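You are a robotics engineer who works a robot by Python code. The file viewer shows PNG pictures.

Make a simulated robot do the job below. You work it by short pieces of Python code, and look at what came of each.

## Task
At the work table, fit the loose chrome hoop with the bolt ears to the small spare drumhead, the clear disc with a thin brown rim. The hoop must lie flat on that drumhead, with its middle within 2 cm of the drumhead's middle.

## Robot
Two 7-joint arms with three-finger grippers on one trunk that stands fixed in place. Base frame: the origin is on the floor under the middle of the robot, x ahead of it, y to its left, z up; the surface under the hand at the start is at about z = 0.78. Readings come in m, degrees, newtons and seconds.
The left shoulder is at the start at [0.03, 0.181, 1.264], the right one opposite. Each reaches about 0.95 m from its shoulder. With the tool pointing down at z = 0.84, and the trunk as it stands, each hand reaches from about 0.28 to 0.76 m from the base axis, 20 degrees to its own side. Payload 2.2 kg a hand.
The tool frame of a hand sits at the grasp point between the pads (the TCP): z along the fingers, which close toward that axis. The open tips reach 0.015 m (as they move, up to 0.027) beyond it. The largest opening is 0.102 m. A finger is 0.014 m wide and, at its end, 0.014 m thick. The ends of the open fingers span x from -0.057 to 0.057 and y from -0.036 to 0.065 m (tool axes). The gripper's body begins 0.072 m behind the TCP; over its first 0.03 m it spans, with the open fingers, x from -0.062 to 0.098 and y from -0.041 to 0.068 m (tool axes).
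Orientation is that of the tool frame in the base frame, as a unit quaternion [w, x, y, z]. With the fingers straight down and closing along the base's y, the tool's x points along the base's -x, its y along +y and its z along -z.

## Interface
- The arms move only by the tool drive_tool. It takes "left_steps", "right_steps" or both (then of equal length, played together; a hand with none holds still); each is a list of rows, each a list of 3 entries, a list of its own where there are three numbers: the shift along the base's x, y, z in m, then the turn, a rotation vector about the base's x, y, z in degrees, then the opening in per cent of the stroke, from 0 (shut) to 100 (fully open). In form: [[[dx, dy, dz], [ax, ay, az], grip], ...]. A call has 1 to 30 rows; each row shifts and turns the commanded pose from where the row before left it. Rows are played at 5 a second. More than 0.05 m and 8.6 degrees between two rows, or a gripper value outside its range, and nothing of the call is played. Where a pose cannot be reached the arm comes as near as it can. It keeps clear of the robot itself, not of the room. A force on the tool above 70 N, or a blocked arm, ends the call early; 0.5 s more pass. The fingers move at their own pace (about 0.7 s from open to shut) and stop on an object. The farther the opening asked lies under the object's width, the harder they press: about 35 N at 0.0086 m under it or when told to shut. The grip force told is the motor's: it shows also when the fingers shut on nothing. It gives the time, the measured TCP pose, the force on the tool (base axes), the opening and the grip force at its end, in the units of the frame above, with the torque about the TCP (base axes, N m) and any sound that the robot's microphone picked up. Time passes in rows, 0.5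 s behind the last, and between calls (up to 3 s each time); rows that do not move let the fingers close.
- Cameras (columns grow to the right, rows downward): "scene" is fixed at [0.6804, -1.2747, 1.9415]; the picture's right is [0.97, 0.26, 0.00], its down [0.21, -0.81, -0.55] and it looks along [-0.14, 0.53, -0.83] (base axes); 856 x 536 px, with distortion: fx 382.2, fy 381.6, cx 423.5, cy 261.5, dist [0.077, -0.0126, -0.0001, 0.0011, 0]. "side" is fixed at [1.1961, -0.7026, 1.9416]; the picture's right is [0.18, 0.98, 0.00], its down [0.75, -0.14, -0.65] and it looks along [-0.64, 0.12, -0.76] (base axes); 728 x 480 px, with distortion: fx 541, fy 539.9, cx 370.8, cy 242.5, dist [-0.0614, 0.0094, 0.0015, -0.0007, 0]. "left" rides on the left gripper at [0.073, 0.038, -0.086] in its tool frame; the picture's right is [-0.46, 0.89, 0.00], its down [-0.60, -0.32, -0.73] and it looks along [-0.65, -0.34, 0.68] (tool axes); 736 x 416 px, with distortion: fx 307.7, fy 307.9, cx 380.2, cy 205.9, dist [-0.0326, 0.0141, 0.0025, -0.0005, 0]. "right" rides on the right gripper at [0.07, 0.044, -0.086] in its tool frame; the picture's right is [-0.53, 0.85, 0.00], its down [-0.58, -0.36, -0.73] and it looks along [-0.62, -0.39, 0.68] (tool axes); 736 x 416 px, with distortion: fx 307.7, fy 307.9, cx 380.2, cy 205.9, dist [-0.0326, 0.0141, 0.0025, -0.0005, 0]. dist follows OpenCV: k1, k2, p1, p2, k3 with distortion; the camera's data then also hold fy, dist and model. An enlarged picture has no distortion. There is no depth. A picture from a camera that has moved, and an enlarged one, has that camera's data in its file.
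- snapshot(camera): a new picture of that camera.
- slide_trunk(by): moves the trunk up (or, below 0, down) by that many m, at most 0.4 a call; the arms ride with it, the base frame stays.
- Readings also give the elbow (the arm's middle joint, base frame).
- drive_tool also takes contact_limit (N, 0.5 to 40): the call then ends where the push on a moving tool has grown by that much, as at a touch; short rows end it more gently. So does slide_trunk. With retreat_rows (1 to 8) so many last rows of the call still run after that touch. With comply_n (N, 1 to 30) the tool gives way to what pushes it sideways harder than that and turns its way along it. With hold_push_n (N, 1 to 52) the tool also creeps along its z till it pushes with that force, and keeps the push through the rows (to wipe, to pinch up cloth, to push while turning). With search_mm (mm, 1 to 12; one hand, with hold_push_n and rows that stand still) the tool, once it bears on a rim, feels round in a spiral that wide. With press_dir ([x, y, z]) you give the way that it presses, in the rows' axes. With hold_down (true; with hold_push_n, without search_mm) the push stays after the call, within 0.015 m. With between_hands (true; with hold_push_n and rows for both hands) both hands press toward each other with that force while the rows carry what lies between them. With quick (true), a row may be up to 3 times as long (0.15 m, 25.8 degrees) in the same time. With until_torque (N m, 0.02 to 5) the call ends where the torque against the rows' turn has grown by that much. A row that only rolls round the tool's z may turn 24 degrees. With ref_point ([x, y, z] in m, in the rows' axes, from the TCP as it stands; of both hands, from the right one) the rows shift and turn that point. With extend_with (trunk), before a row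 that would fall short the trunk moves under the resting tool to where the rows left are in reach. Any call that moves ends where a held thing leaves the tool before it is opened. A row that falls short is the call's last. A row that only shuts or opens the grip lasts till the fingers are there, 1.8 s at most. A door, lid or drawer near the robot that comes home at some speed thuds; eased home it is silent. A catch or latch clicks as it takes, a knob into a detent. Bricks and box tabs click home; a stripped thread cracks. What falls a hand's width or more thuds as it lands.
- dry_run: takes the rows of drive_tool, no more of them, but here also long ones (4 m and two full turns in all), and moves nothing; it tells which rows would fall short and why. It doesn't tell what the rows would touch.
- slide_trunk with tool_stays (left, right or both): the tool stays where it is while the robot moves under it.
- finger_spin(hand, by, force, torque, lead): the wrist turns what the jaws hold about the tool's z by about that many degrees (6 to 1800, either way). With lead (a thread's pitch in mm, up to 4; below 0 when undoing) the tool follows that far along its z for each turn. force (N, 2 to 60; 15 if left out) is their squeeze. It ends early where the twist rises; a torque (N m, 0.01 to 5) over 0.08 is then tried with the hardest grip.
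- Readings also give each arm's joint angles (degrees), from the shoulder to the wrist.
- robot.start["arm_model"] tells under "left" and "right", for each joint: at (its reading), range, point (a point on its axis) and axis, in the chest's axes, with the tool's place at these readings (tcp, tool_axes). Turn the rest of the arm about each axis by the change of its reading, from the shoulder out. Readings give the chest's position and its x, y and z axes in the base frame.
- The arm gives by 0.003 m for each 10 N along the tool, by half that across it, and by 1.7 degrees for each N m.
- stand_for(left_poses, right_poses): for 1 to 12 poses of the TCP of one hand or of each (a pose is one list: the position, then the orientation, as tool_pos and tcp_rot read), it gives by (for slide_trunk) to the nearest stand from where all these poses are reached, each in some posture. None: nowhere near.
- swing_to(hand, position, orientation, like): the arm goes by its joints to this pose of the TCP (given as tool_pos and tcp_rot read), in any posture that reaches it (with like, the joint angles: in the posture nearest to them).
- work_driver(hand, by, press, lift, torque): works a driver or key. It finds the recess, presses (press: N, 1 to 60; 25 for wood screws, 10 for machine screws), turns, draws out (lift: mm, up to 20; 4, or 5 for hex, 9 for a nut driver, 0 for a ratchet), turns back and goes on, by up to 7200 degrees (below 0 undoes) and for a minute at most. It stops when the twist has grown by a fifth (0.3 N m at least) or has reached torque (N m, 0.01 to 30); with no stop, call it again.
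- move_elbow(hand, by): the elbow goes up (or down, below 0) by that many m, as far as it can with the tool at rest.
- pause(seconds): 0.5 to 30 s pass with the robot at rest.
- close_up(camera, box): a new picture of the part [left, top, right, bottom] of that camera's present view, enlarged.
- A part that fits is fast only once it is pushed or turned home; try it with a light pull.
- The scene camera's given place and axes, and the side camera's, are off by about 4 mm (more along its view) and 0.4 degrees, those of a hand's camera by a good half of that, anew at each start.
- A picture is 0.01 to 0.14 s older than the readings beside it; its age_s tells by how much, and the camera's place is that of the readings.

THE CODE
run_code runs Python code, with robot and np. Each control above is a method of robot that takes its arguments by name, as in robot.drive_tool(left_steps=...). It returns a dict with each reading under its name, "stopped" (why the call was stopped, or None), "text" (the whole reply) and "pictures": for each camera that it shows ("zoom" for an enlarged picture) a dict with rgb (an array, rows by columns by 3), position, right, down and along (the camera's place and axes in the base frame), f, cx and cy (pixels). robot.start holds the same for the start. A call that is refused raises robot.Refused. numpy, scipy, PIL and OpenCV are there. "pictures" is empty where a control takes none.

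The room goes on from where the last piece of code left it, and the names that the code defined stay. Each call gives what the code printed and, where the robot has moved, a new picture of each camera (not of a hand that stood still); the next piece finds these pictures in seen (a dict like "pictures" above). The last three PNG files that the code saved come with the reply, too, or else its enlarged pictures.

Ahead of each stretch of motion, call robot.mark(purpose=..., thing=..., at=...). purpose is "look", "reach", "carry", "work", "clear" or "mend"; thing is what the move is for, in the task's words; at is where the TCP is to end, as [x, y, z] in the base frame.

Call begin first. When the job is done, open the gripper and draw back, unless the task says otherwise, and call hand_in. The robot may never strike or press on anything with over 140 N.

Request:
begin()

```text
The code runs in /workdir/runs/start0.
time_s: 0.0
left_tool_pos: [0.4932, -0.0563, 1.2873]
left_tcp_rot: [0.0, -0.001, 1.0, 0.002]
left_contact_force: [-0.7, -0.2, 0.3]
left_torque: [0.0, -0.01, 0.0]
left_opening: 0.1002
left_grip_force: 0.1
left_joint angles: [-33.9, 30.5, 4.0, 84.7, -17.3, 72.9, 40.8]
left_elbow: [0.2221, 0.1599, 1.5833]
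right_tool_pos: [0.382, -0.498, 1.2708]
right_tcp_rot: [-0.001, 0.0, 1.0, 0.0]
right_contact_force: [0.0, -0.5, -0.1]
right_torque: [-0.03, 0.02, -0.01]
right_opening: 0.0995
right_grip_force: 0.1
right_joint angles: [31.5, -1.7, 11.1, 92.3, -18.3, 68.4, -26.2]
right_elbow: [0.0828, -0.3362, 1.5964]
trunk travel left (down, up): [-0.348, 0.192]
chest position: [0.0028, -0.0017, 1.2629]
chest axes: [[1.0, 0.0002, -0.0025], [-0.0002, 1.0, 0.0016], [0.0025, -0.0016, 1.0]]
at 0 s; pictures: scene, right, left, side
```

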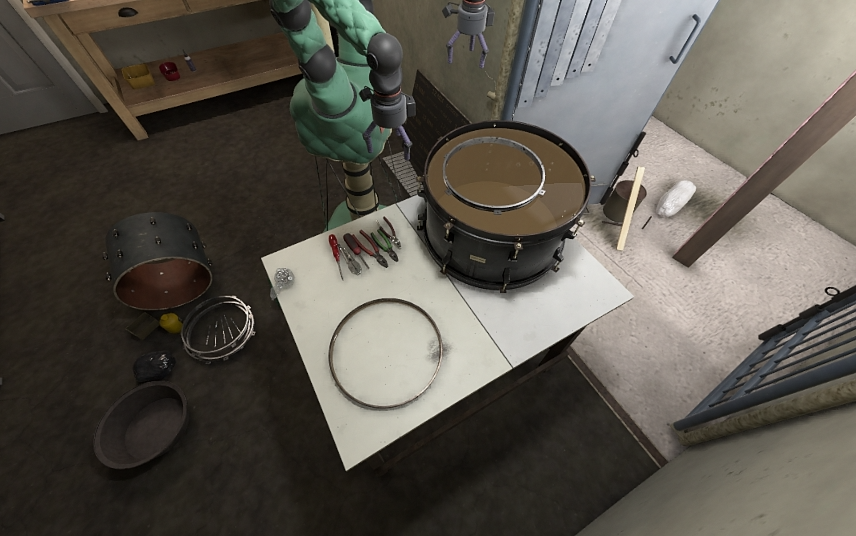

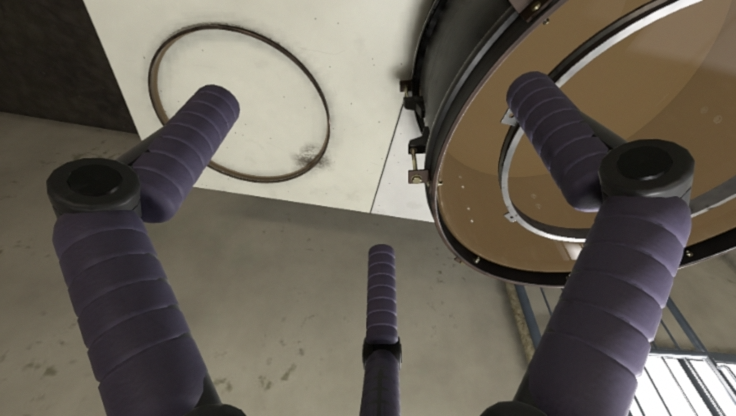

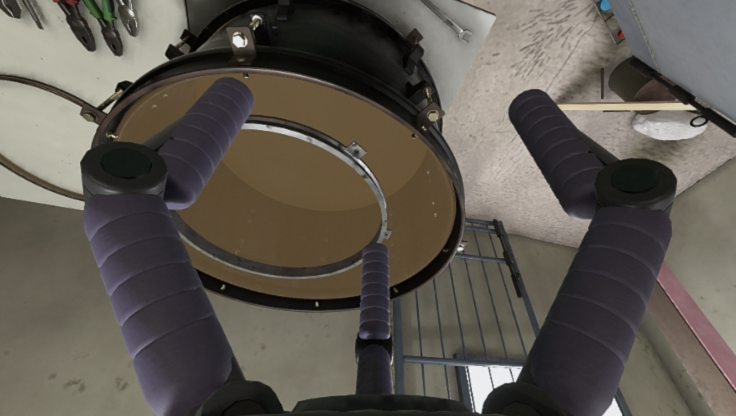

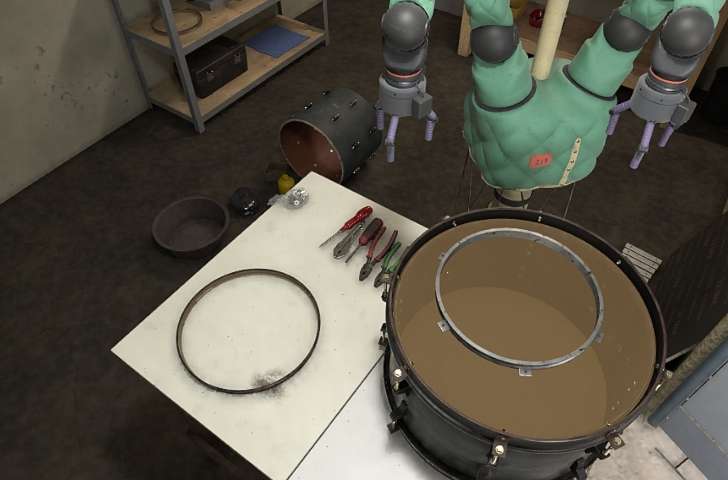

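```python
import numpy as np, cv2
from PIL import Image
S=robot.start
print(S.keys())
for k,p in S['pictures'].items():
    print(k,{a:(b if a!='rgb' else b.shape) for a,b in p.items()})
print(S['arm_model'])
z1=robot.close_up(camera='side',box=[410,205,630,395])
z2=robot.close_up(camera='side',box=[160,250,340,410])
z3=robot.close_up(camera='scene',box=[425,120,565,225])
print(z1['text'])
```

```text
dict_keys(['stopped', 'text', 'time_s', 'left_tool_pos', 'left_tcp_rot', 'left_contact_force', 'left_torque', 'left_opening', 'left_grip_force', 'left_joint angles', 'left_elbow', 'right_tool_pos', 'right_tcp_rot', 'right_contact_force', 'right_torque', 'right_opening', 'right_grip_force', 'right_joint angles', 'right_elbow', 'trunk travel left (down, up)', 'chest position', 'chest axes', 'pictures', 'arm_model'])
scene {'position': array([ 0.6804, -1.2747,  1.9415]), 'right': array([0.9663, 0.2574, 0.    ]), 'down': array([ 0.2147, -0.8061, -0.5515]), 'along': array([-0.1419,  0.5329, -0.8342]), 'f': 382.2, 'cx': 423.5, 'cy': 261.5, 'fy': 381.6, 'dist': array([ 0.077 , -0.0126, -0.0001,  0.0011,  0.    ]), 'model': 'radial', 'age_s': 0.04, 'rgb': (536, 856, 3)}
right {'position': array([ 0.3125, -0.4538,  1.3592]), 'right': array([0.5355, 0.8445, 0.0012]), 'down': array([ 0.5763, -0.3665,  0.7304]), 'along': array([ 0.6173, -0.3905, -0.683 ]), 'f': 307.7, 'cx': 380.2, 'cy': 205.9, 'fy': 307.9, 'dist': array([-0.0326,  0.0141,  0.0025, -0.0005,  0.    ]), 'model': 'radial', 'age_s': 0.046, 'rgb': (416, 736, 3)}
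left {'position': array([ 0.4185, -0.0188,  1.3731]), 'right': array([0.4663, 0.8846, 0.002 ]), 'down': array([ 0.6043, -0.3202,  0.7296]), 'along': array([ 0.6461, -0.339 , -0.6838]), 'f': 307.7, 'cx': 380.2, 'cy': 205.9, 'fy': 307.9, 'dist': array([-0.0326,  0.0141,  0.0025, -0.0005,  0.    ]), 'model': 'radial', 'age_s': 0.051, 'rgb': (416, 736, 3)}
side {'position': array([ 1.1961, -0.7026,  1.9416]), 'right': array([0.1781, 0.984 , 0.    ]), 'down': array([ 0.7503, -0.1358, -0.6471]), 'along': array([-0.6367,  0.1152, -0.7624]), 'f': 541.0, 'cx': 370.8, 'cy': 242.5, 'fy': 539.9, 'dist': array([-0.0614,  0.0094,  0.0015, -0.0007,  0.    ]), 'model': 'radial', 'age_s': 0.049, 'rgb': (480, 728, 3)}
{'left': {'at': [-33.9, 30.54, 3.97, 84.72, -17.34, 72.94, 40.8], 'range': [[-129.0, 129.0], [-84.0, 118.0], [-26.0, 95.0], [2.0, 147.0], [-164.0, 164.0], [-115.0, 115.0], [-172.0, 172.0]], 'point': [[0.0272, 0.1256, -0.1561], [0.0268, 0.1833, 0.0011], [0.1053, 0.189, 0.171], [0.219, 0.1628, 0.3222], [0.3145, 0.0953, 0.325], [0.4849, -0.0516, 0.2571], [0.4852, -0.0518, 0.1871]], 'axis': [[-0.0024, 0.3444, 0.9388], [0.5585, 0.7792, -0.2845], [0.5585, 0.7792, -0.2845], [0.5585, 0.7792, -0.2845], [-0.725, 0.6252, 0.2891], [0.6533, 0.7571, 0.0009], [-0.004, 0.0022, 1.0]], 'slides': [False, False, False, False, False, False, False], 'tcp': [0.4858, -0.0521, 0.0286], 'tool_axes': [[-1.0, -0.0002, -0.004], [-0.0002, 1.0, -0.0022], [0.004, -0.0022, -1.0]]}, 'right': {'at': [31.51, -1.72, 11.13, 92.3, -18.29, 68.43, -26.24], 'range': [[-129.0, 129.0], [-84.0, 118.0], [-26.0, 95.0], [2.0, 147.0], [-164.0, 164.0], [-115.0, 115.0], [-172.0, 172.0]], 'point': [[0.0272, -0.122, -0.1557], [0.0268, -0.1792, 0.0017], [0.0216, -0.2403, 0.1786], [0.0793, -0.3347, 0.3343], [0.1782, -0.3967, 0.3278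], [0.3746, -0.4935, 0.2424], [0.3749, -0.4937, 0.1724]], 'axis': [[0.0024, 0.3414, -0.9399], [0.5219, 0.8013, 0.2924], [0.5219, 0.8013, 0.2924], [0.5219, 0.8013, 0.2924], [0.8357, -0.4118, -0.3634], [0.442, 0.897, -0.0001], [0.0041, -0.0021, -1.0]], 'slides': [False, False, False, False, False, False, False], 'tcp': [0.3755, -0.494, 0.0139], 'tool_axes': [[-1.0, -0.0002, -0.0041], [-0.0002, 1.0, -0.0022], [0.0041, -0.0021, -1.0]]}}
2.47 times; it has an f, cx and cy of its own
at 0 s; pictures: 002_zoom.png, 003_zoom.png, 004_zoom.png
```

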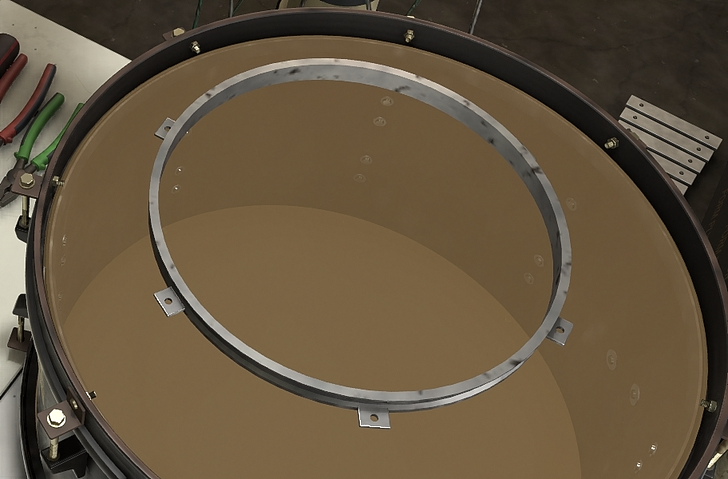

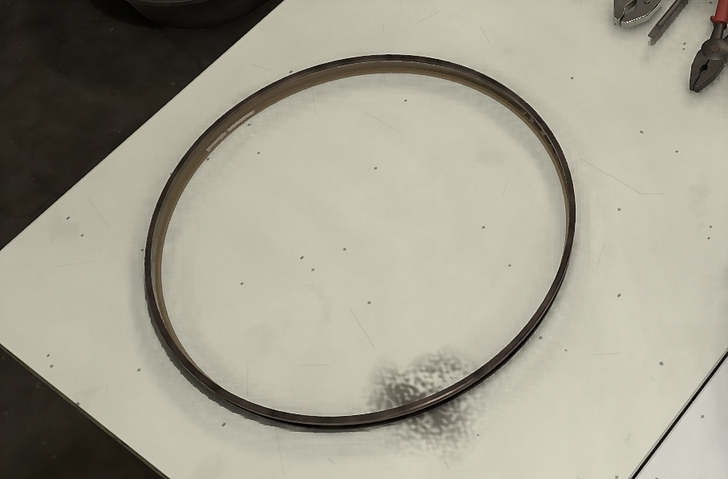

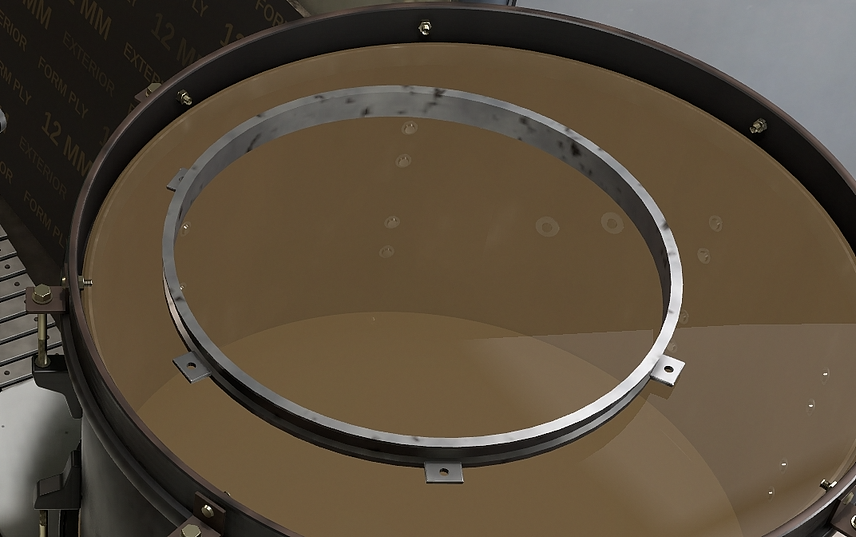

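```python
def ray(p,uv):
    uv=np.atleast_2d(np.array(uv,float))
    K=np.array([[p['f'],0,p['cx']],[0,p.get('fy',p['f']),p['cy']],[0,0,1]])
    d=p.get('dist',None)
    if d is None: d=np.zeros(5)
    n=cv2.undistortPoints(uv.reshape(-1,1,2),K,np.array(d,float)).reshape(-1,2)
    r=n[:,:1]*np.array(p['right'])+n[:,1:]*np.array(p['down'])+np.array(p['along'])
    return r/np.linalg.norm(r,axis=1,keepdims=True)
def proj(p,X):
    X=np.atleast_2d(X)-np.array(p['position'])
    c=np.stack([X@np.array(p['right']),X@np.array(p['down']),X@np.array(p['along'])],1)
    K=np.array([[p['f'],0,p['cx']],[0,p.get('fy',p['f']),p['cy']],[0,0,1]])
    d=p.get('dist',None)
    if d is None: d=np.zeros(5)
    return cv2.projectPoints(c,np.zeros(3),np.zeros(3),K,np.array(d,float))[0].reshape(-1,2)
def onz(p,uv,z):
    r=ray(p,uv); o=np.array(p['position']); return o+r*((z-o[2])/r[:,2:3])
def tri(obs):
    A=np.zeros((3,3));b=np.zeros(3);L=[]
    for p,uv in obs:
        r=ray(p,uv)[0];o=np.array(p['position']);M=np.eye(3)-np.outer(r,r);A+=M;b+=M@o;L.append((M,o))
    X=np.linalg.solve(A,b)
    return X,[round(float(np.linalg.norm(M@(X-o))),4) for M,o in L]
Z1=z1['pictures']['zoom'];Z2=z2['pictures']['zoom'];Z3=z3['pictures']['zoom']
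print({a:b for a,b in Z1.items() if a!='rgb'})
for a,b in [((168,301),(191,365)),((374,418),(444,471)),((562,331),(668,369))]:
    print(tri([(Z1,a),(Z3,b)]))
z4=robot.close_up(camera='scene',box=[310,285,470,420]);Z4=z4['pictures']['zoom']
z5=robot.close_up(camera='right',box=[130,10,350,200]);Z5=z5['pictures']['zoom']
z6=robot.close_up(camera='left',box=[230,100,420,290]);Z6=z6['pictures']['zoom']
```

```text
{'position': array([ 1.1961, -0.7026,  1.9416]), 'right': array([0.1781, 0.984 , 0.    ]), 'down': array([ 0.7503, -0.1358, -0.6471]), 'along': array([-0.6367,  0.1152, -0.7624]), 'f': 1336.9, 'cx': -11.0, 'cy': 94.7, 'age_s': 0.049}
(array([ 0.57344277, -0.41282851,  0.97139579]), [0.0614, 0.0614])
(array([ 0.70308008, -0.25629493,  0.81199526]), [0.0042, 0.0042])
(array([ 0.80010743, -0.23591372,  1.02081032]), [0.0713, 0.0713])
at 0 s; pictures: 005_zoom.png, 006_zoom.png, 007_zoom.png
```

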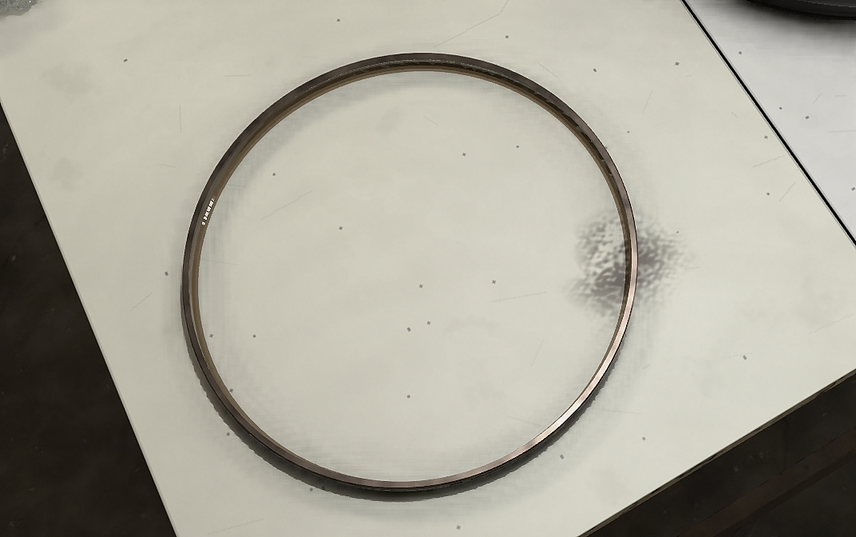

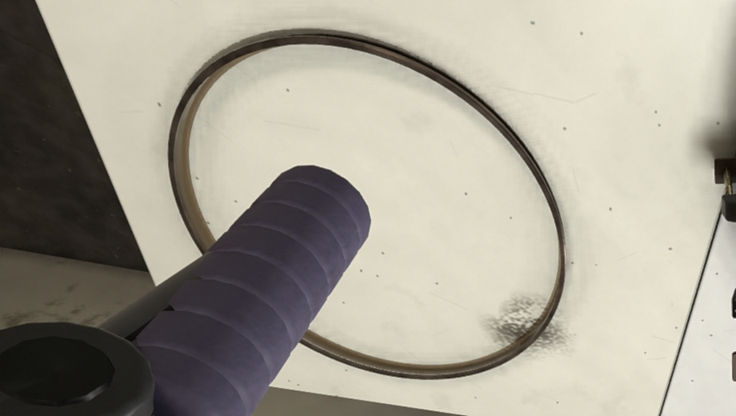

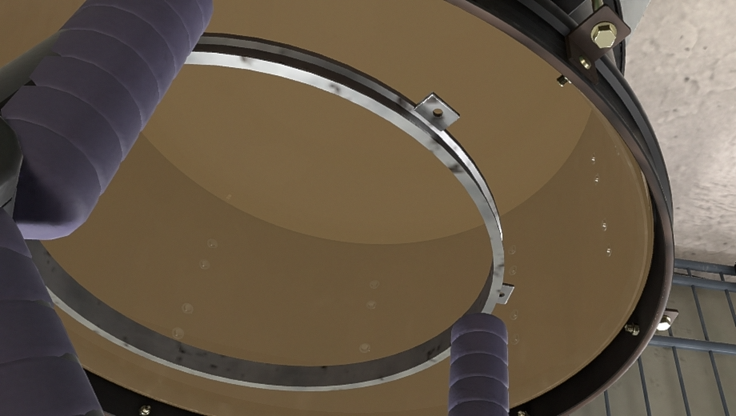

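```python
for a,b in [((167,129),(191,365)),((168,301),(444,471)),((374,418),(668,369))]:
    print(tri([(Z1,a),(Z3,b)]))
print('left ears',onz(Z6,[(438,113),(505,293)],1.08), onz(Z1,[(562,331)],1.08))
# table specks
for a,b,c in [((369,302),(493,282),(437,283)),((344,249),(421,286),None),((375,168),(340,228),(288,90)),((241,283),(408,396),None),((483,227),(464,154),(466,194))]:
    print(tri([(Z2,a),(Z4,b)]), tri([(Z2,a),(Z4,b),(Z5,c)]) if c else '')
```

```text
(array([ 0.53375504, -0.43397526,  1.06304812]), [0.007, 0.007])
(array([ 0.69562107, -0.47727547,  1.06179821]), [0.0073, 0.0073])
(array([ 0.81507261, -0.35784114,  1.05940859]), [0.008, 0.008])
left ears [[ 0.59904928 -0.14447276  1.08      ]
 [ 0.75600579 -0.18334666  1.08      ]] [[ 0.77575545 -0.19853577  1.08      ]]
(array([ 0.51579967, -0.8785498 ,  0.77143367]), [0.0064, 0.0064]) (array([ 0.51719607, -0.87848357,  0.77359199]), [0.0066, 0.0062, 0.0013])
(array([ 0.46259721, -0.89691615,  0.7730047 ]), [0.0061, 0.0061]) 
(array([ 0.385331  , -0.86800743,  0.77271046]), [0.0059, 0.0059]) (array([ 0.34631948, -0.86500292,  0.72339376]), [0.0064, 0.0324, 0.0305])
(array([ 0.4796076 , -0.98122684,  0.7731986 ]), [0.0056, 0.0056]) 
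(array([ 0.46233209, -0.78060462,  0.77296065]), [0.0064, 0.0064]) (array([ 0.46268773, -0.7803919 ,  0.77306289]), [0.0065, 0.0063, 0.0007])
at 0 s; pictures: none, as the robot has not moved
```

```python
def cu(cam,box):
    return robot.close_up(camera=cam,box=box)['pictures']['zoom']
A1=cu('side',[425,290,545,385]);A2=cu('left',[320,120,410,190]);A3=cu('scene',[470,170,560,225])
```

```text
at 0 s; pictures: 008_zoom.png, 009_zoom.png, 010_zoom.png
```

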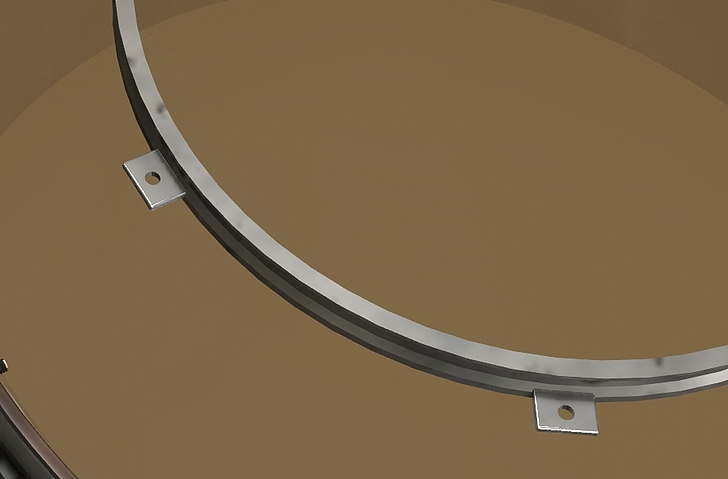

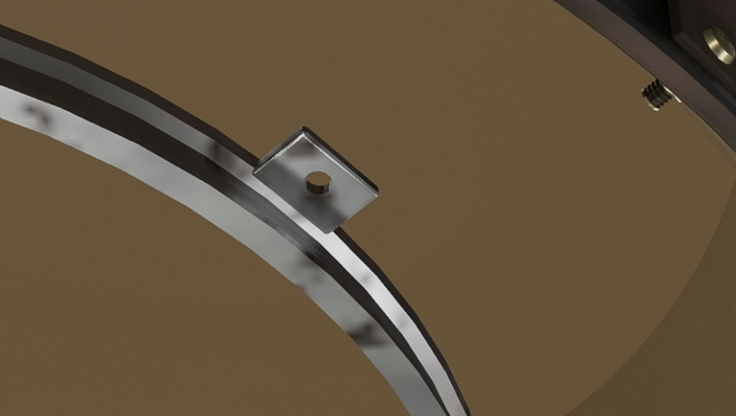

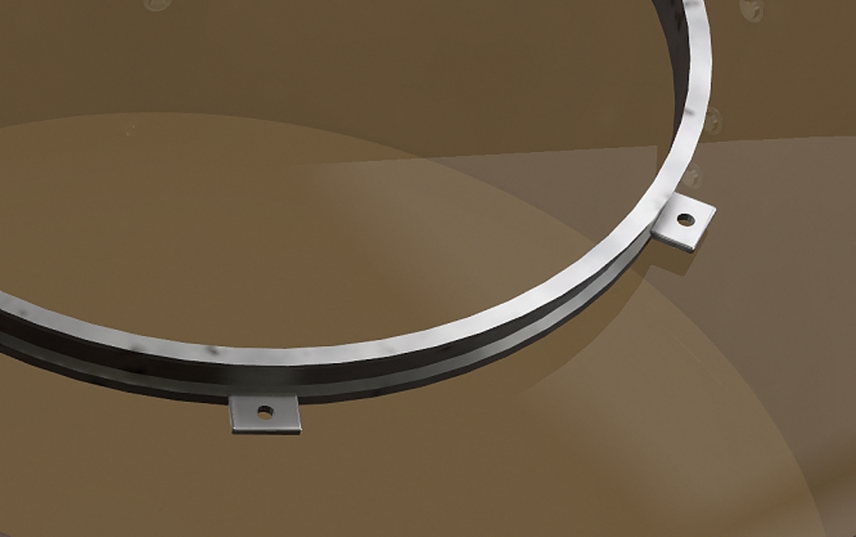

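```python
B1=cu('side',[170,260,270,335]);B2=cu('right',[140,15,240,85]);B3=cu('scene',[320,360,410,420])
```

```text
at 0 s; pictures: 011_zoom.png, 012_zoom.png, 013_zoom.png
```

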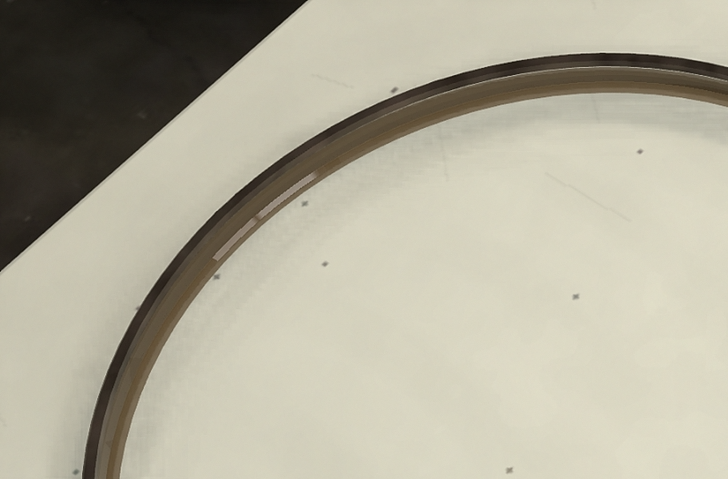

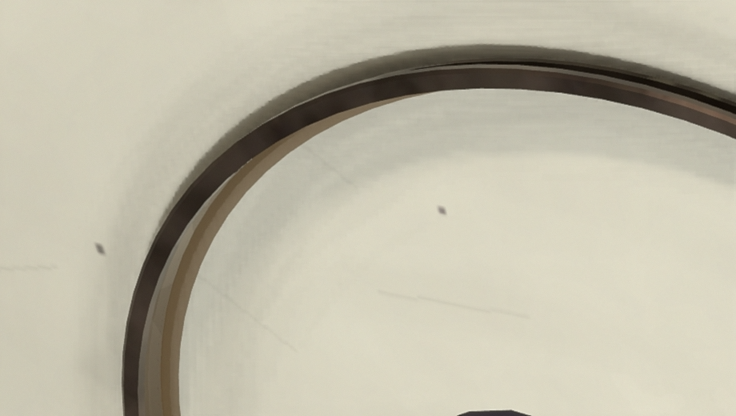

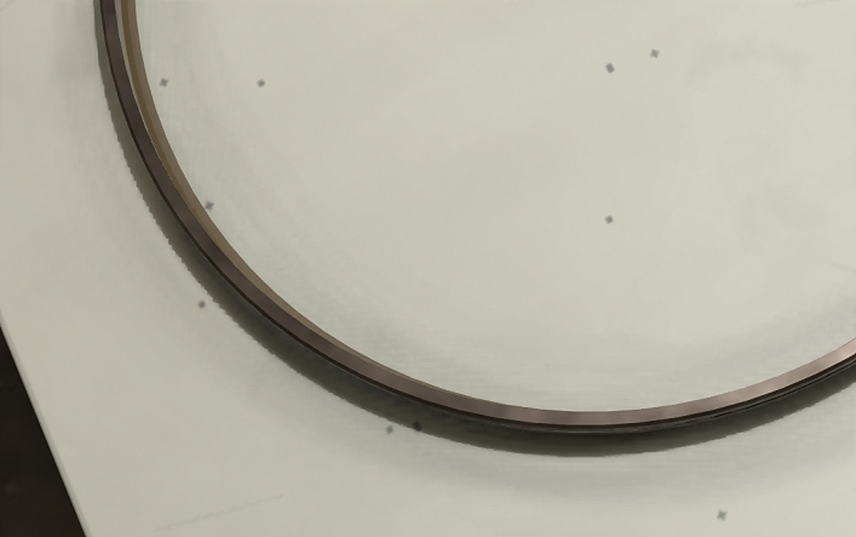

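```python
C1=cu('right',[400,0,736,300]);C2=cu('left',[80,10,480,320]);C3=cu('right',[470,90,600,250])
```

```text
at 0 s; pictures: 014_zoom.png, 015_zoom.png, 016_zoom.png
```

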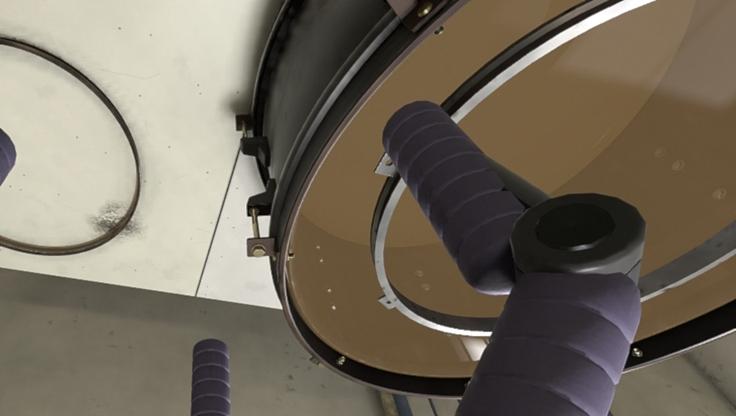

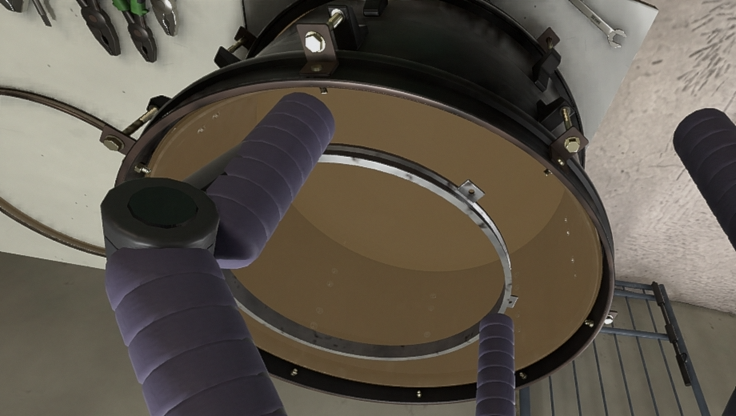

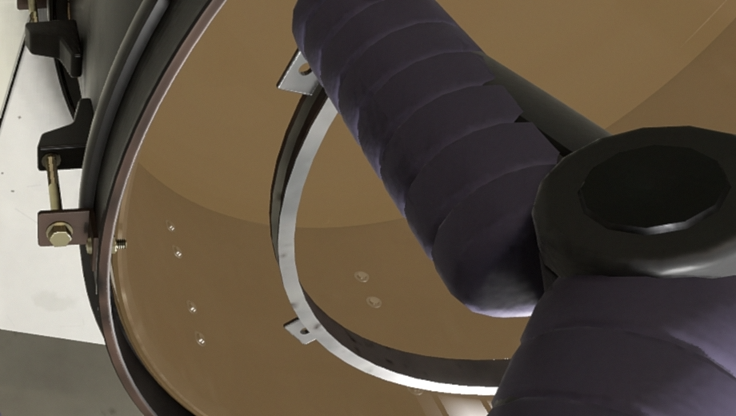

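```python
from scipy.optimize import least_squares
from scipy.spatial.transform import Rotation as Rot
for p,n in [(Z1,'side'),(Z2,'side'),(Z3,'scene'),(Z4,'scene'),(Z5,'right'),(Z6,'left'),(A1,'side'),(A2,'left'),(A3,'scene'),(B1,'side'),(B2,'right'),(B3,'scene'),(C1,'right'),(C2,'left'),(C3,'right')]: p['cam']=n
def refine(p,uv,r=4):
    g=p['rgb'].astype(float).mean(2);u,v=int(round(uv[0])),int(round(uv[1]))
    w=g[v-r:v+r+1,u-r:u+r+1];w=np.clip(np.median(w)-w-6,0,None)
    if w.sum()<1: return uv
    yy,xx=np.mgrid[-r:r+1,-r:r+1]
    return (u+(w*xx).sum()/w.sum(),v+(w*yy).sum()/w.sum())
specks=[[(Z2,(369,302)),(Z4,(493,282)),(Z5,(437,283))],
[(Z2,(344,249)),(Z4,(421,286))],[(Z2,(375,168)),(Z4,(340,228))],[(Z2,(241,283)),(Z4,(408,396))],
[(Z2,(483,227)),(Z4,(464,154)),(Z5,(466,194))],[(Z2,(509,265)),(Z4,(517,147)),(Z5,(511,217))],
[(Z2,(619,209)),(Z4,(507,37)),(Z5,(564,128))],[(Z2,(619,295)),(Z4,(594,70)),(Z5,(610,209))],
[(Z2,(405,100)),(Z4,(274,174)),(Z5,(288,90))],[(Z2,(572,78)),(Z4,(338,20))],
[(Z2,(313,269)),(Z4,(428,323)),(Z5,(383,253))],[(Z2,(661,364)),(Z4,(678,63)),(Z5,(670,248))],
[(B1,(394,90)),(Z4,(166,273)),(Z5,(159,104))],[(Z2,(139,370)),(Z4,(458,527))]]
specks=[[(p,refine(p,uv)) for p,uv in o] for o in specks]
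ears=[[(Z1,(167,129)),(Z3,(191,365)),(C3,(305,69))],[(A1,(152.5,178)),(A3,(265,412)),(C3,(304,331))],[(A1,(566,412.5)),(A3,(686,219.5))],[(Z1,(562,331)),(Z6,(505,293))]]
pts=specks+ears
cams=['scene','side','left','right']
def corr(p,c):
    q=dict(p);R=Rot.from_rotvec(c[3:]).as_matrix()
    q['position']=np.array(p['position'])+c[:3]
    for k in('right','down','along'): q[k]=R@np.array(p[k])
    return q
def res(x):
    C={n:x[6*i:6*i+6] for i,n in enumerate(cams)};X=x[24:].reshape(-1,3);r=[]
    for n in cams:
        s=1 if n in('scene','side') else .55
        r+=list(C[n][:3]/(0.003*s))+list(C[n][3:]/np.radians(0.3*s))
    for o,P in zip(pts,X):
        for p,uv in o: r+=list((proj(corr(p,C[p['cam']]),P)[0]-uv)/0.7)
    zs=X[:len(specks),2]; r+=list((zs-zs.mean())/0.0003)
    ze=X[len(specks):,2]; r+=list((ze-ze.mean())/0.0005)
    return np.array(r)
x0=np.r_[np.zeros(24),np.concatenate([tri(o)[0] for o in pts])]
sol=least_squares(res,x0,loss='soft_l1',x_scale=0.01)
CC={n:sol.x[6*i:6*i+6] for i,n in enumerate(cams)}
np.set_printoptions(precision=4,suppress=True,linewidth=150)
for n in cams: print(n,CC[n][:3],np.degrees(CC[n][3:]))
X=sol.x[24:].reshape(-1,3);print(X);print(np.round(res(sol.x),1))
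fx=lambda p:corr(p,CC[p['cam']])
ze=X[-4:,2].mean();E=np.vstack([X[-4:],onz(fx(A2),[(318.5,182)],ze)])
def circ(P):
    P=np.array(P)[:,:2];A=np.c_[2*P,np.ones(len(P))];s=np.linalg.lstsq(A,(P**2).sum(1),rcond=None)[0]
    r=np.sqrt(s[2]+s[0]**2+s[1]**2);return s[:2],r,np.linalg.norm(P-s[:2],axis=1)-r
c,r,e=circ(E);print(c,r,e,np.degrees(np.arctan2(E[:,1]-c[1],E[:,0]-c[0])))
```

```text
scene [-0.0019  0.0017  0.0025] [0.6366 0.0839 0.4376]
side [ 0.0001 -0.0008  0.0013] [0.1846 0.1062 0.059 ]
left [ 0.0001 -0.0003  0.0003] [-0.0271 -0.0288 -0.015 ]
right [ 0.0003  0.0001 -0.0021] [-0.1191 -0.0061  0.016 ]
[[ 0.5146 -0.8712  0.7838]
 [ 0.4608 -0.8896  0.7839]
 [ 0.384  -0.8611  0.7839]
 [ 0.4787 -0.9733  0.7839]
 [ 0.4598 -0.774   0.7839]
 [ 0.5002 -0.7556  0.7839]
 [ 0.4624 -0.659   0.7839]
 [ 0.5436 -0.6701  0.7839]
 [ 0.3158 -0.832   0.7839]
 [ 0.3168 -0.6821  0.7839]
 [ 0.4757 -0.9155  0.7837]
 [ 0.6096 -0.6454  0.7838]
 [ 0.2654 -0.9327  0.7838]
 [ 0.5427 -1.052   0.7838]
 [ 0.5281 -0.4281  1.071 ]
 [ 0.6908 -0.472   1.0711]
 [ 0.8098 -0.353   1.0708]
 [ 0.7674 -0.1894  1.0709]]
[-0.6  0.6  0.8  2.1  0.3  1.5  0.  -0.3  0.4  0.6  0.4  0.2  0.1 -0.2  0.2 -0.2 -0.2 -0.1  0.2  0.1 -1.3 -0.7 -0.   0.1 -0.1  0.  -0.1 -0.1  0.1
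  0.1  0.   0.  -0.   0.   0.1  0.1 -0.1  0.1 -0.1  0.1 -0.1 -0.1  0.1  0.  -0.1  0.1  0.1 -0.   0.  -0.1 -0.1  0.1  0.2 -0.   0.1  0.  -0.   0.3
  0.1 -0.1  0.1 -0.1 -0.   0.2 -0.   0.   0.1  0.2 -0.2  0.2  0.1 -0.2  0.3  0.1 -0.2  0.3  0.5  0.1  0.1 -0.5 -7.2 32.5  0.2 -0.2  0.1  0.2 -0.1
  0.1 -0.4 -0.2  0.2 -0.2  0.5 -0.3 -0.3  0.1 -0.  -0.3  1.2 -0.4 -0.4  0.9  0.1  0.2 -0.5  0.1  0.3 -0.3 -0.1 -0.8 -0.1  0.   0.1 -0.2  0.1 -0.1
 -0.   0.1 -0.   0.   0.1 -0.   0.1  0.   0.1  0.   0.2  0.1 -0.4 -0.  -0.  -0.1  0.1  0.2 -0.2 -0.1]
[ 0.6483 -0.3099] 0.16793673661654485 [ 0.0007 -0.0003 -0.0008  0.0015 -0.0011] [-135.4888  -75.3094  -14.9342   45.3432  105.1309]
at 0 s; pictures: none, as the robot has not moved
```

```python
from scipy.ndimage import map_coordinates, gaussian_filter
def ring(c,r,z,a): return np.c_[c[0]+r*np.cos(a),c[1]+r*np.sin(a),np.full(len(a),z)]
def fitring(obs,x0):
    # obs: (pic, uv list, ring index); x = cx,cy,z,r0,r1
    def f(x):
        r=[]
        for p,uv,k in obs:
            P=onz(fx(p),uv,x[2]); r+=list(np.linalg.norm(P[:,:2]-x[:2],axis=1)-x[3+k])
        return np.array(r)*1000
    s=least_squares(f,x0,x_scale=0.01);print(s.x,np.round(s.fun,1));return s.x
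hoop=fitring([(Z1,[(335,58),(149,200),(572,258),(400,399)],0),(Z1,[(335,65),(159,200),(561,258),(400,391)],1),
 (Z3,[(400,86),(163,255),(683,283),(450,446)],0),(Z3,[(400,93),(175,255),(670,283),(450,437)],1),
 (A3,[(280,365),(712,60)],0),(A3,[(280,348),(689,60)],1),(A1,[(620,378)],0),(A1,[(620,360),(136,10)],1),
 (A2,[(0,85),(200,178)],0),(A2,[(0,118),(200,214)],1),(Z6,[(320,391),(200,52)],0),(Z6,[(320,386),(200,65)],1),(C3,[(279,245)],0),(C3,[(295,245)],1)],[0.648,-0.31,1.075,0.155,0.148])
head=fitring([(Z2,[(390,54),(145,265),(576,215)],0),(Z2,[(330,417),(570,215),(151,265)],1),
 (Z4,[(420,53),(184,290),(637,260)],0),(Z4,[(400,482),(191,290)],1),(B1,[(610,53),(83,470)],0),(B1,[(610,67),(96,470)],1),
 (B2,[(490,68),(123,390)],0),(B2,[(490,88),(138,390)],1),(B3,[(590,425)],0),(B3,[(590,411)],1),(Z5,[(430,378),(565,260)],0)],[0.45,-0.87,0.795,0.175,0.168])
for nm,p,uv in [('hoop inner bottom side',Z1,(335,81)),('hoop inner bottom scene',Z3,(400,117)),('left',Z6,(320,366))]:
    for z in (1.05,1.055,1.06): print(nm,z,np.linalg.norm(onz(fx(p),uv,z)[0,:2]-hoop[:2]))
for nm,p,uv in [('hoop outer bottom scene',A3,(320,403)),('side',A1,(620,402)),('left',A2,(0,24))]:
    for z in (1.05,1.055,1.06): print(nm,z,np.linalg.norm(onz(fx(p),uv,z)[0,:2]-hoop[:2]))
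for nm,p,uv in [('head inner bottom side',B1,(610,93)),('scene',Z4,(420,70)),('right',B2,(179,390))]:
    for z in (.784,.788): print(nm,z,np.linalg.norm(onz(fx(p),uv,z)[0,:2]-head[:2]))
```

```text
[ 0.6477 -0.31    1.087   0.1619  0.1545] [ 1.3 -0.   1.  -0.9  0.5 -0.5  0.3  0.3 -0.4  0.1 -0.1  0.1 -0.2  0.  -0.6  0.5  0.6 -0.3  1.  -0.3  0.3  0.8 -0.3 -0.4 -0.2 -0.1 -0.   0.2 -0.3
 -0.4 -0.3 -0.8 -0.6]
[ 0.4482 -0.8712  0.7989  0.1764  0.1715] [ 1.4  0.   0.7  0.4  0.6  0.2  0.1 -1.1 -0.3  0.8 -1.4  0.8  0.3 -1.7  0.3 -0.3  0.5 -0.5  1.1 -0.5  0.2 -1.  -0.7]
hoop inner bottom side 1.05 0.1697852152222014
hoop inner bottom side 1.055 0.16526457137109152
hoop inner bottom side 1.06 0.16075357293399256
hoop inner bottom scene 1.05 0.17587983601941246
hoop inner bottom scene 1.055 0.16960330809519406
hoop inner bottom scene 1.06 0.1633330774863499
left 1.05 0.18238872891534383
left 1.055 0.17433813585932212
left 1.06 0.16632051086904356
hoop outer bottom scene 1.05 0.1470308486276136
hoop outer bottom scene 1.055 0.15121172342940928
hoop outer bottom scene 1.06 0.15541851732075376
side 1.05 0.1530398670404162
side 1.055 0.15545134240169092
side 1.06 0.15788577163444387
left 1.05 0.14879892585025128
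left 1.055 0.15222196113310785
left 1.06 0.15564504645350777
head inner bottom side 0.784 0.16739133868098066
head inner bottom side 0.788 0.16437185874043833
scene 0.784 0.16838174214069485
scene 0.788 0.16624894049302685
right 0.784 0.16757426866209668
right 0.788 0.16575719929322164
at 0 s; pictures: none, as the robot has not moved
```

```python
G1=cu('side',[345,70,475,170]);G2=cu('scene',[345,85,445,170]);G3=cu('right',[330,230,430,370])
G1['cam']='side';G2['cam']='scene';G3['cam']='right'
def Rdown(yang):
    a=np.radians(yang);y=np.array([np.cos(a),np.sin(a),0]);z=np.array([0,0,-1.]);return Rot.from_matrix(np.c_[np.cross(y,z),y,z])
def q(R): x=R.as_quat();return [float(x[3]),float(x[0]),float(x[1]),float(x[2])]
def Rq(w): return Rot.from_quat([w[1],w[2],w[3],w[0]])
def u(a): a=np.radians(a);return np.array([np.cos(a),np.sin(a),0])
Hc=np.r_[hoop[:2],0];Dc=np.r_[head[:2],0]
pg=Hc+0.155*u(195)+[0,0,1.095]
print(pg, robot.stand_for(right_poses=[list(pg)+q(Rdown(195))])['text'])
for th in (105,120,135,150,165):
    pp=Dc+0.155*u(th)+[0,0,0.812]
    print(th,pp,robot.stand_for(right_poses=[list(pp)+q(Rdown(th))])['text'],'|',robot.stand_for(right_poses=[list(pg)+q(Rdown(195)),list(pg+[0,0,0.12])+q(Rdown(195)),list(pp)+q(Rdown(th))])['text'])
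```

```text
[ 0.498  -0.3501  1.095 ] by: 0.0
105 [ 0.408  -0.7215  0.812 ] by: -0.2 | by: -0.1
120 [ 0.3707 -0.737   0.812 ] by: -0.2 | by: -0.1
135 [ 0.3386 -0.7616  0.812 ] by: -0.2 | by: -0.1
150 [ 0.3139 -0.7937  0.812 ] by: -0.2 | by: -0.1
165 [ 0.2984 -0.8311  0.812 ] by: None | by: None
at 0 s; pictures: scene, side, 017_zoom.png, 018_zoom.png, 019_zoom.png
```

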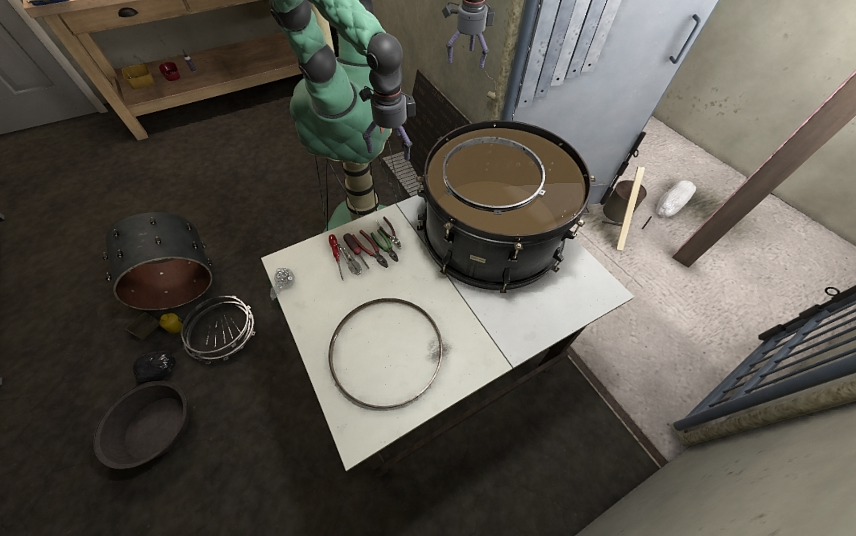

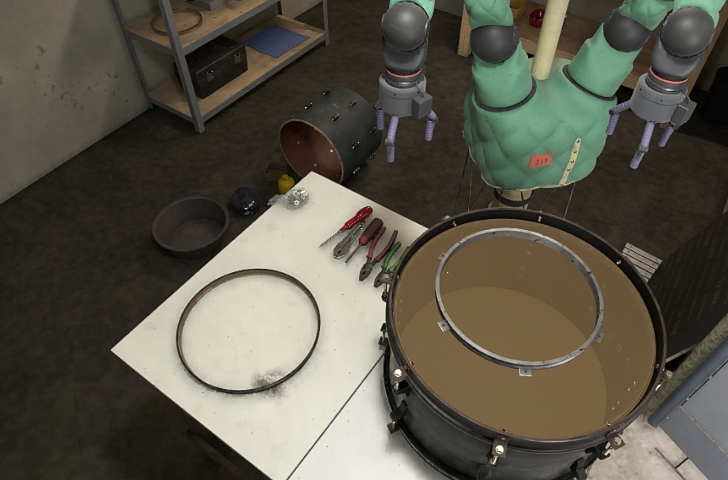

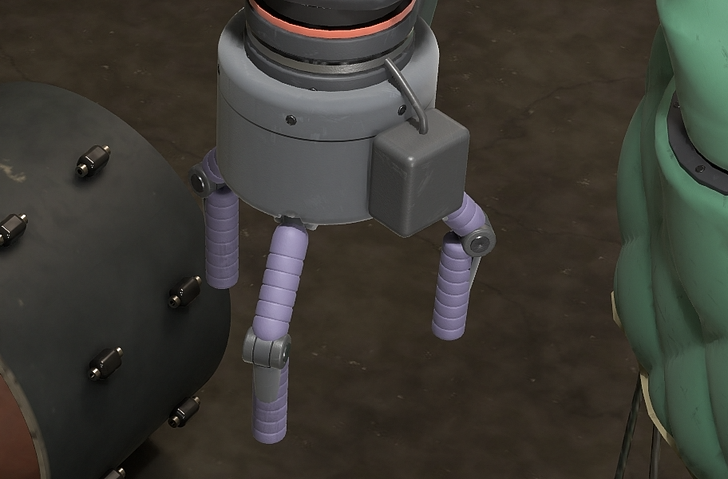

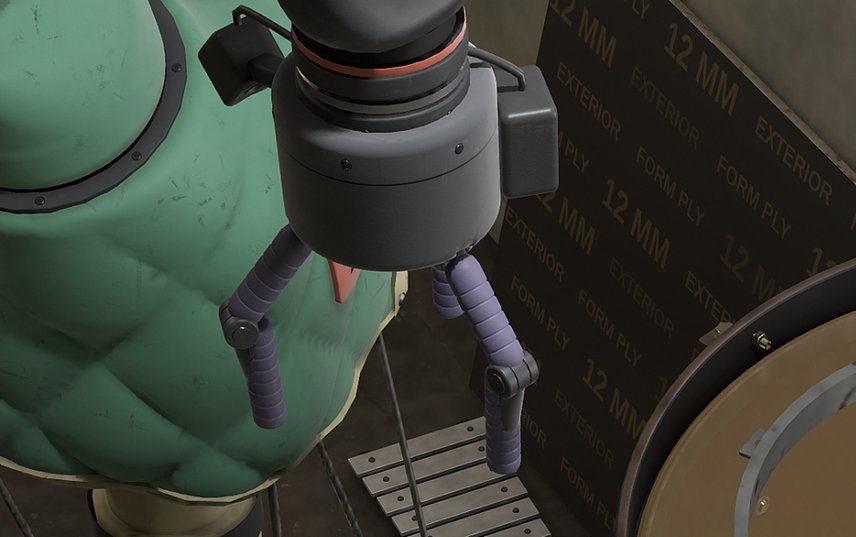

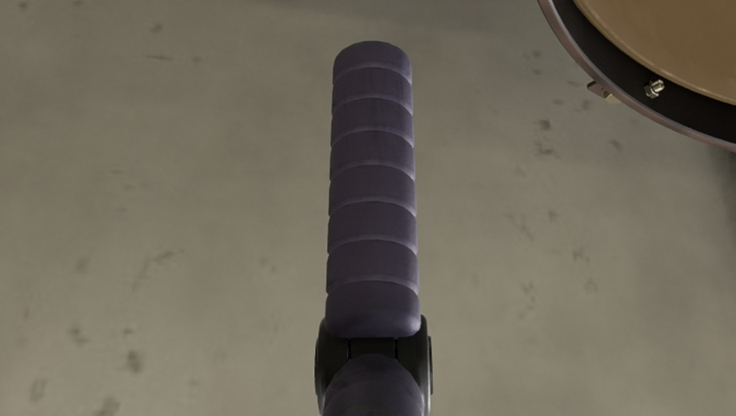

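```python
T=[tri([(fx(G1),a),(fx(G2),b)]) for a,b in [((448,331),(449,311)),((269,435),(504,466)),((222,281),(269,421))]]
print(T,np.mean([t[0] for t in T],0))
sd=dict(S['pictures']['side'],cam='side');sc=dict(S['pictures']['scene'],cam='scene')
drum=fitring([(Z1,[(310,8),(33,250)],0),(Z1,[(310,14),(41,250)],1),(Z3,[(440,3),(67,270)],0),(Z3,[(440,8),(77,270)],1),(sd,[(666,345),(540,441)],0),(sc,[(591,185),(510,237)],0),(C2,[(430,404),(300,79)],0),(C1,[(273,270)],0)],[0.69,-0.28,1.1,0.26,0.255])
def path(p0,R0,way,g0):
    pass
p0=np.array(S['right_tool_pos'])
for ang in (105,-75):
    d=pg+[0,0,0.04]-p0
    r=robot.dry_run(right_steps=[[list(d),[0,0,ang],35],[[0,0,-0.04],[0,0,0],35],[[0,0,0.12],[0,0,0],0],[[-0.13,-0.387,0],[0,0,-75],0],[[0,0,-0.2],[0,0,0],0],[[0,0,-0.1],[0,0,0],0],[[0,0,-0.05],[0,0,0],0],[[0,0,-0.05],[0,0,0],0]])
    print(r['text'])
```

```text
[(array([ 0.3783, -0.4386,  1.2619]), [0.0003, 0.0003]), (array([ 0.4292, -0.5259,  1.2614]), [0.0002, 0.0002]), (array([ 0.3278, -0.5258,  1.2616]), [0.0001, 0.0001])] [ 0.3784 -0.4968  1.2616]
[ 0.6873 -0.3129  1.0897  0.26    0.2532] [-0.4 -1.7 -1.  -1.1  0.7 -0.4  1.9  0.2  0.2 -0.5 -1.2  2.2 -0.3 -1.5  3. ]
every row is in reach
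every row is in reach
at 0 s; pictures: scene, side
```

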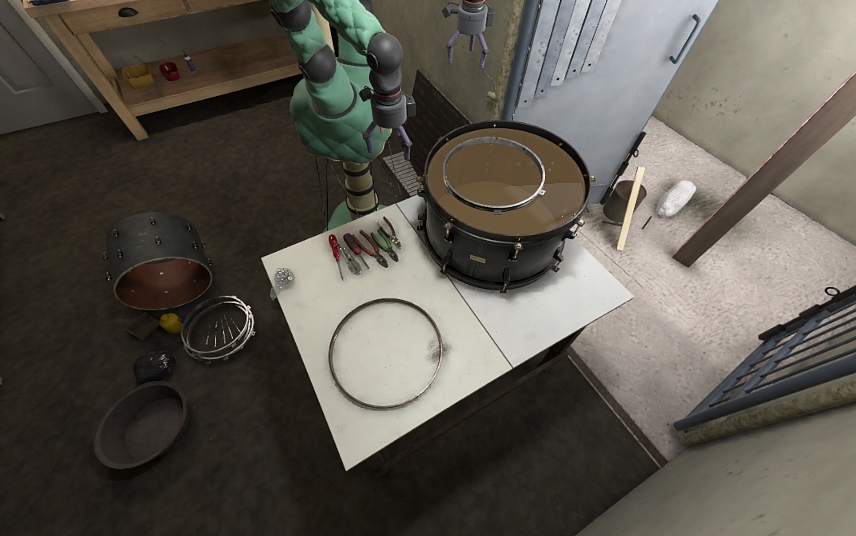

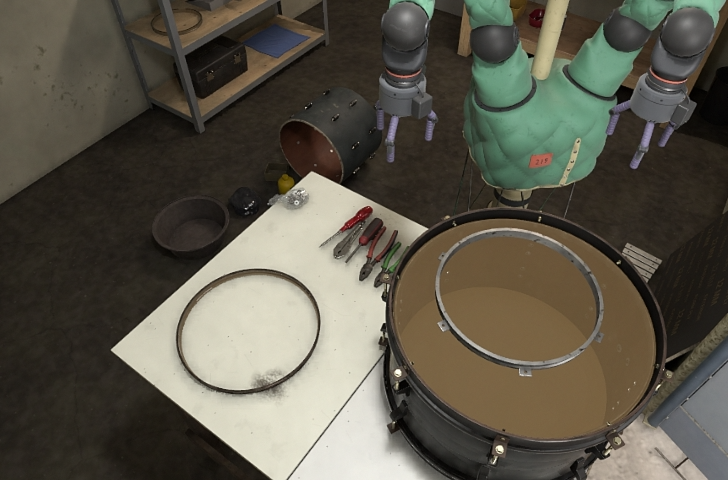

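```python
bias=np.array([0.0033,-0.001,-0.0035])
Hc=np.r_[hoop[:2]+bias[:2],0];Dc=np.r_[head[:2]+bias[:2],0]
cur=dict(S)
def pose(): return np.array(cur['right_tool_pos']),Rq(cur['right_tcp_rot'])
def ease(n):
    t=np.linspace(0,1,n+1); v=np.minimum(1,np.minimum(t[:-1]+.5/n,1-t[:-1]-.5/n)/0.25); s=np.r_[0,np.cumsum(v)]; return s/s[-1]
def rows_from(P,Rs,G):
    return [[[float(x) for x in P[i+1]-P[i]],[float(x) for x in (Rs[i+1]*Rs[i].inv()).as_rotvec(degrees=True)],float(G[i+1])] for i in range(len(P)-1)]
def bez(C,s):
    C=[np.array(c,float) for c in C]
    while len(C)>1: C=[(1-s)*a+s*b for a,b in zip(C[:-1],C[1:])]
    return C[0]
def plan(ctrl,R1,g0,g1,n):
    p0,R0=pose();s=ease(n)
    ss=np.linspace(0,1,300);PP=np.array([bez([p0]+ctrl,x) for x in ss]);L=np.r_[0,np.cumsum(np.linalg.norm(np.diff(PP,axis=0),axis=1))]
    P=np.array([bez([p0]+ctrl,np.interp(x*L[-1],L,ss)) for x in s])
    rv=(R1*R0.inv()).as_rotvec();Rs=[Rot.from_rotvec(rv*x)*R0 for x in s]
    return rows_from(P,Rs,g0+(g1-g0)*s),P,Rs
def go(rows,**k):
    global cur
    cur=robot.drive_tool(right_steps=rows,**k)
    print(cur['stopped']);print('\n'.join(l for l in cur['text'].split('\n') if not l.startswith('left')))
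    return cur
pg=Hc+0.155*u(195)+[0,0,1.13]
robot.mark(purpose='reach',thing='chrome hoop',at=[float(pg[0]),float(pg[1]),1.092])
rows,P,_=plan([pg+[0,0,0.11],pg],Rdown(195),100,35,18)
r1=go(rows)
```

```text
None
time_s: 4.8
right_tool_pos: [0.5, -0.3503, 1.1323]
right_tcp_rot: [0.0, 0.793, -0.609, -0.003]
right_contact_force: [0.0, 0.5, 0.1]
right_torque: [0.0, -0.02, 0.02]
right_opening: 0.0345
right_grip_force: 0.0
right_joint angles: [14.9, 14.1, 18.3, 92.7, -24.6, 52.4, -105.0]
right_elbow: [0.2013, -0.3327, 1.5501]
right joints allow a turn about the tool's z of: [280.0, -60.0]
trunk travel left (down, up): [-0.348, 0.192]
chest position: [0.0041, -0.0014, 1.2624]
chest axes: [[1.0, 0.0, -0.003], [0.0, 1.0, 0.0013], [0.003, -0.0013, 1.0]]
at 5 s; pictures: scene, right, side
```

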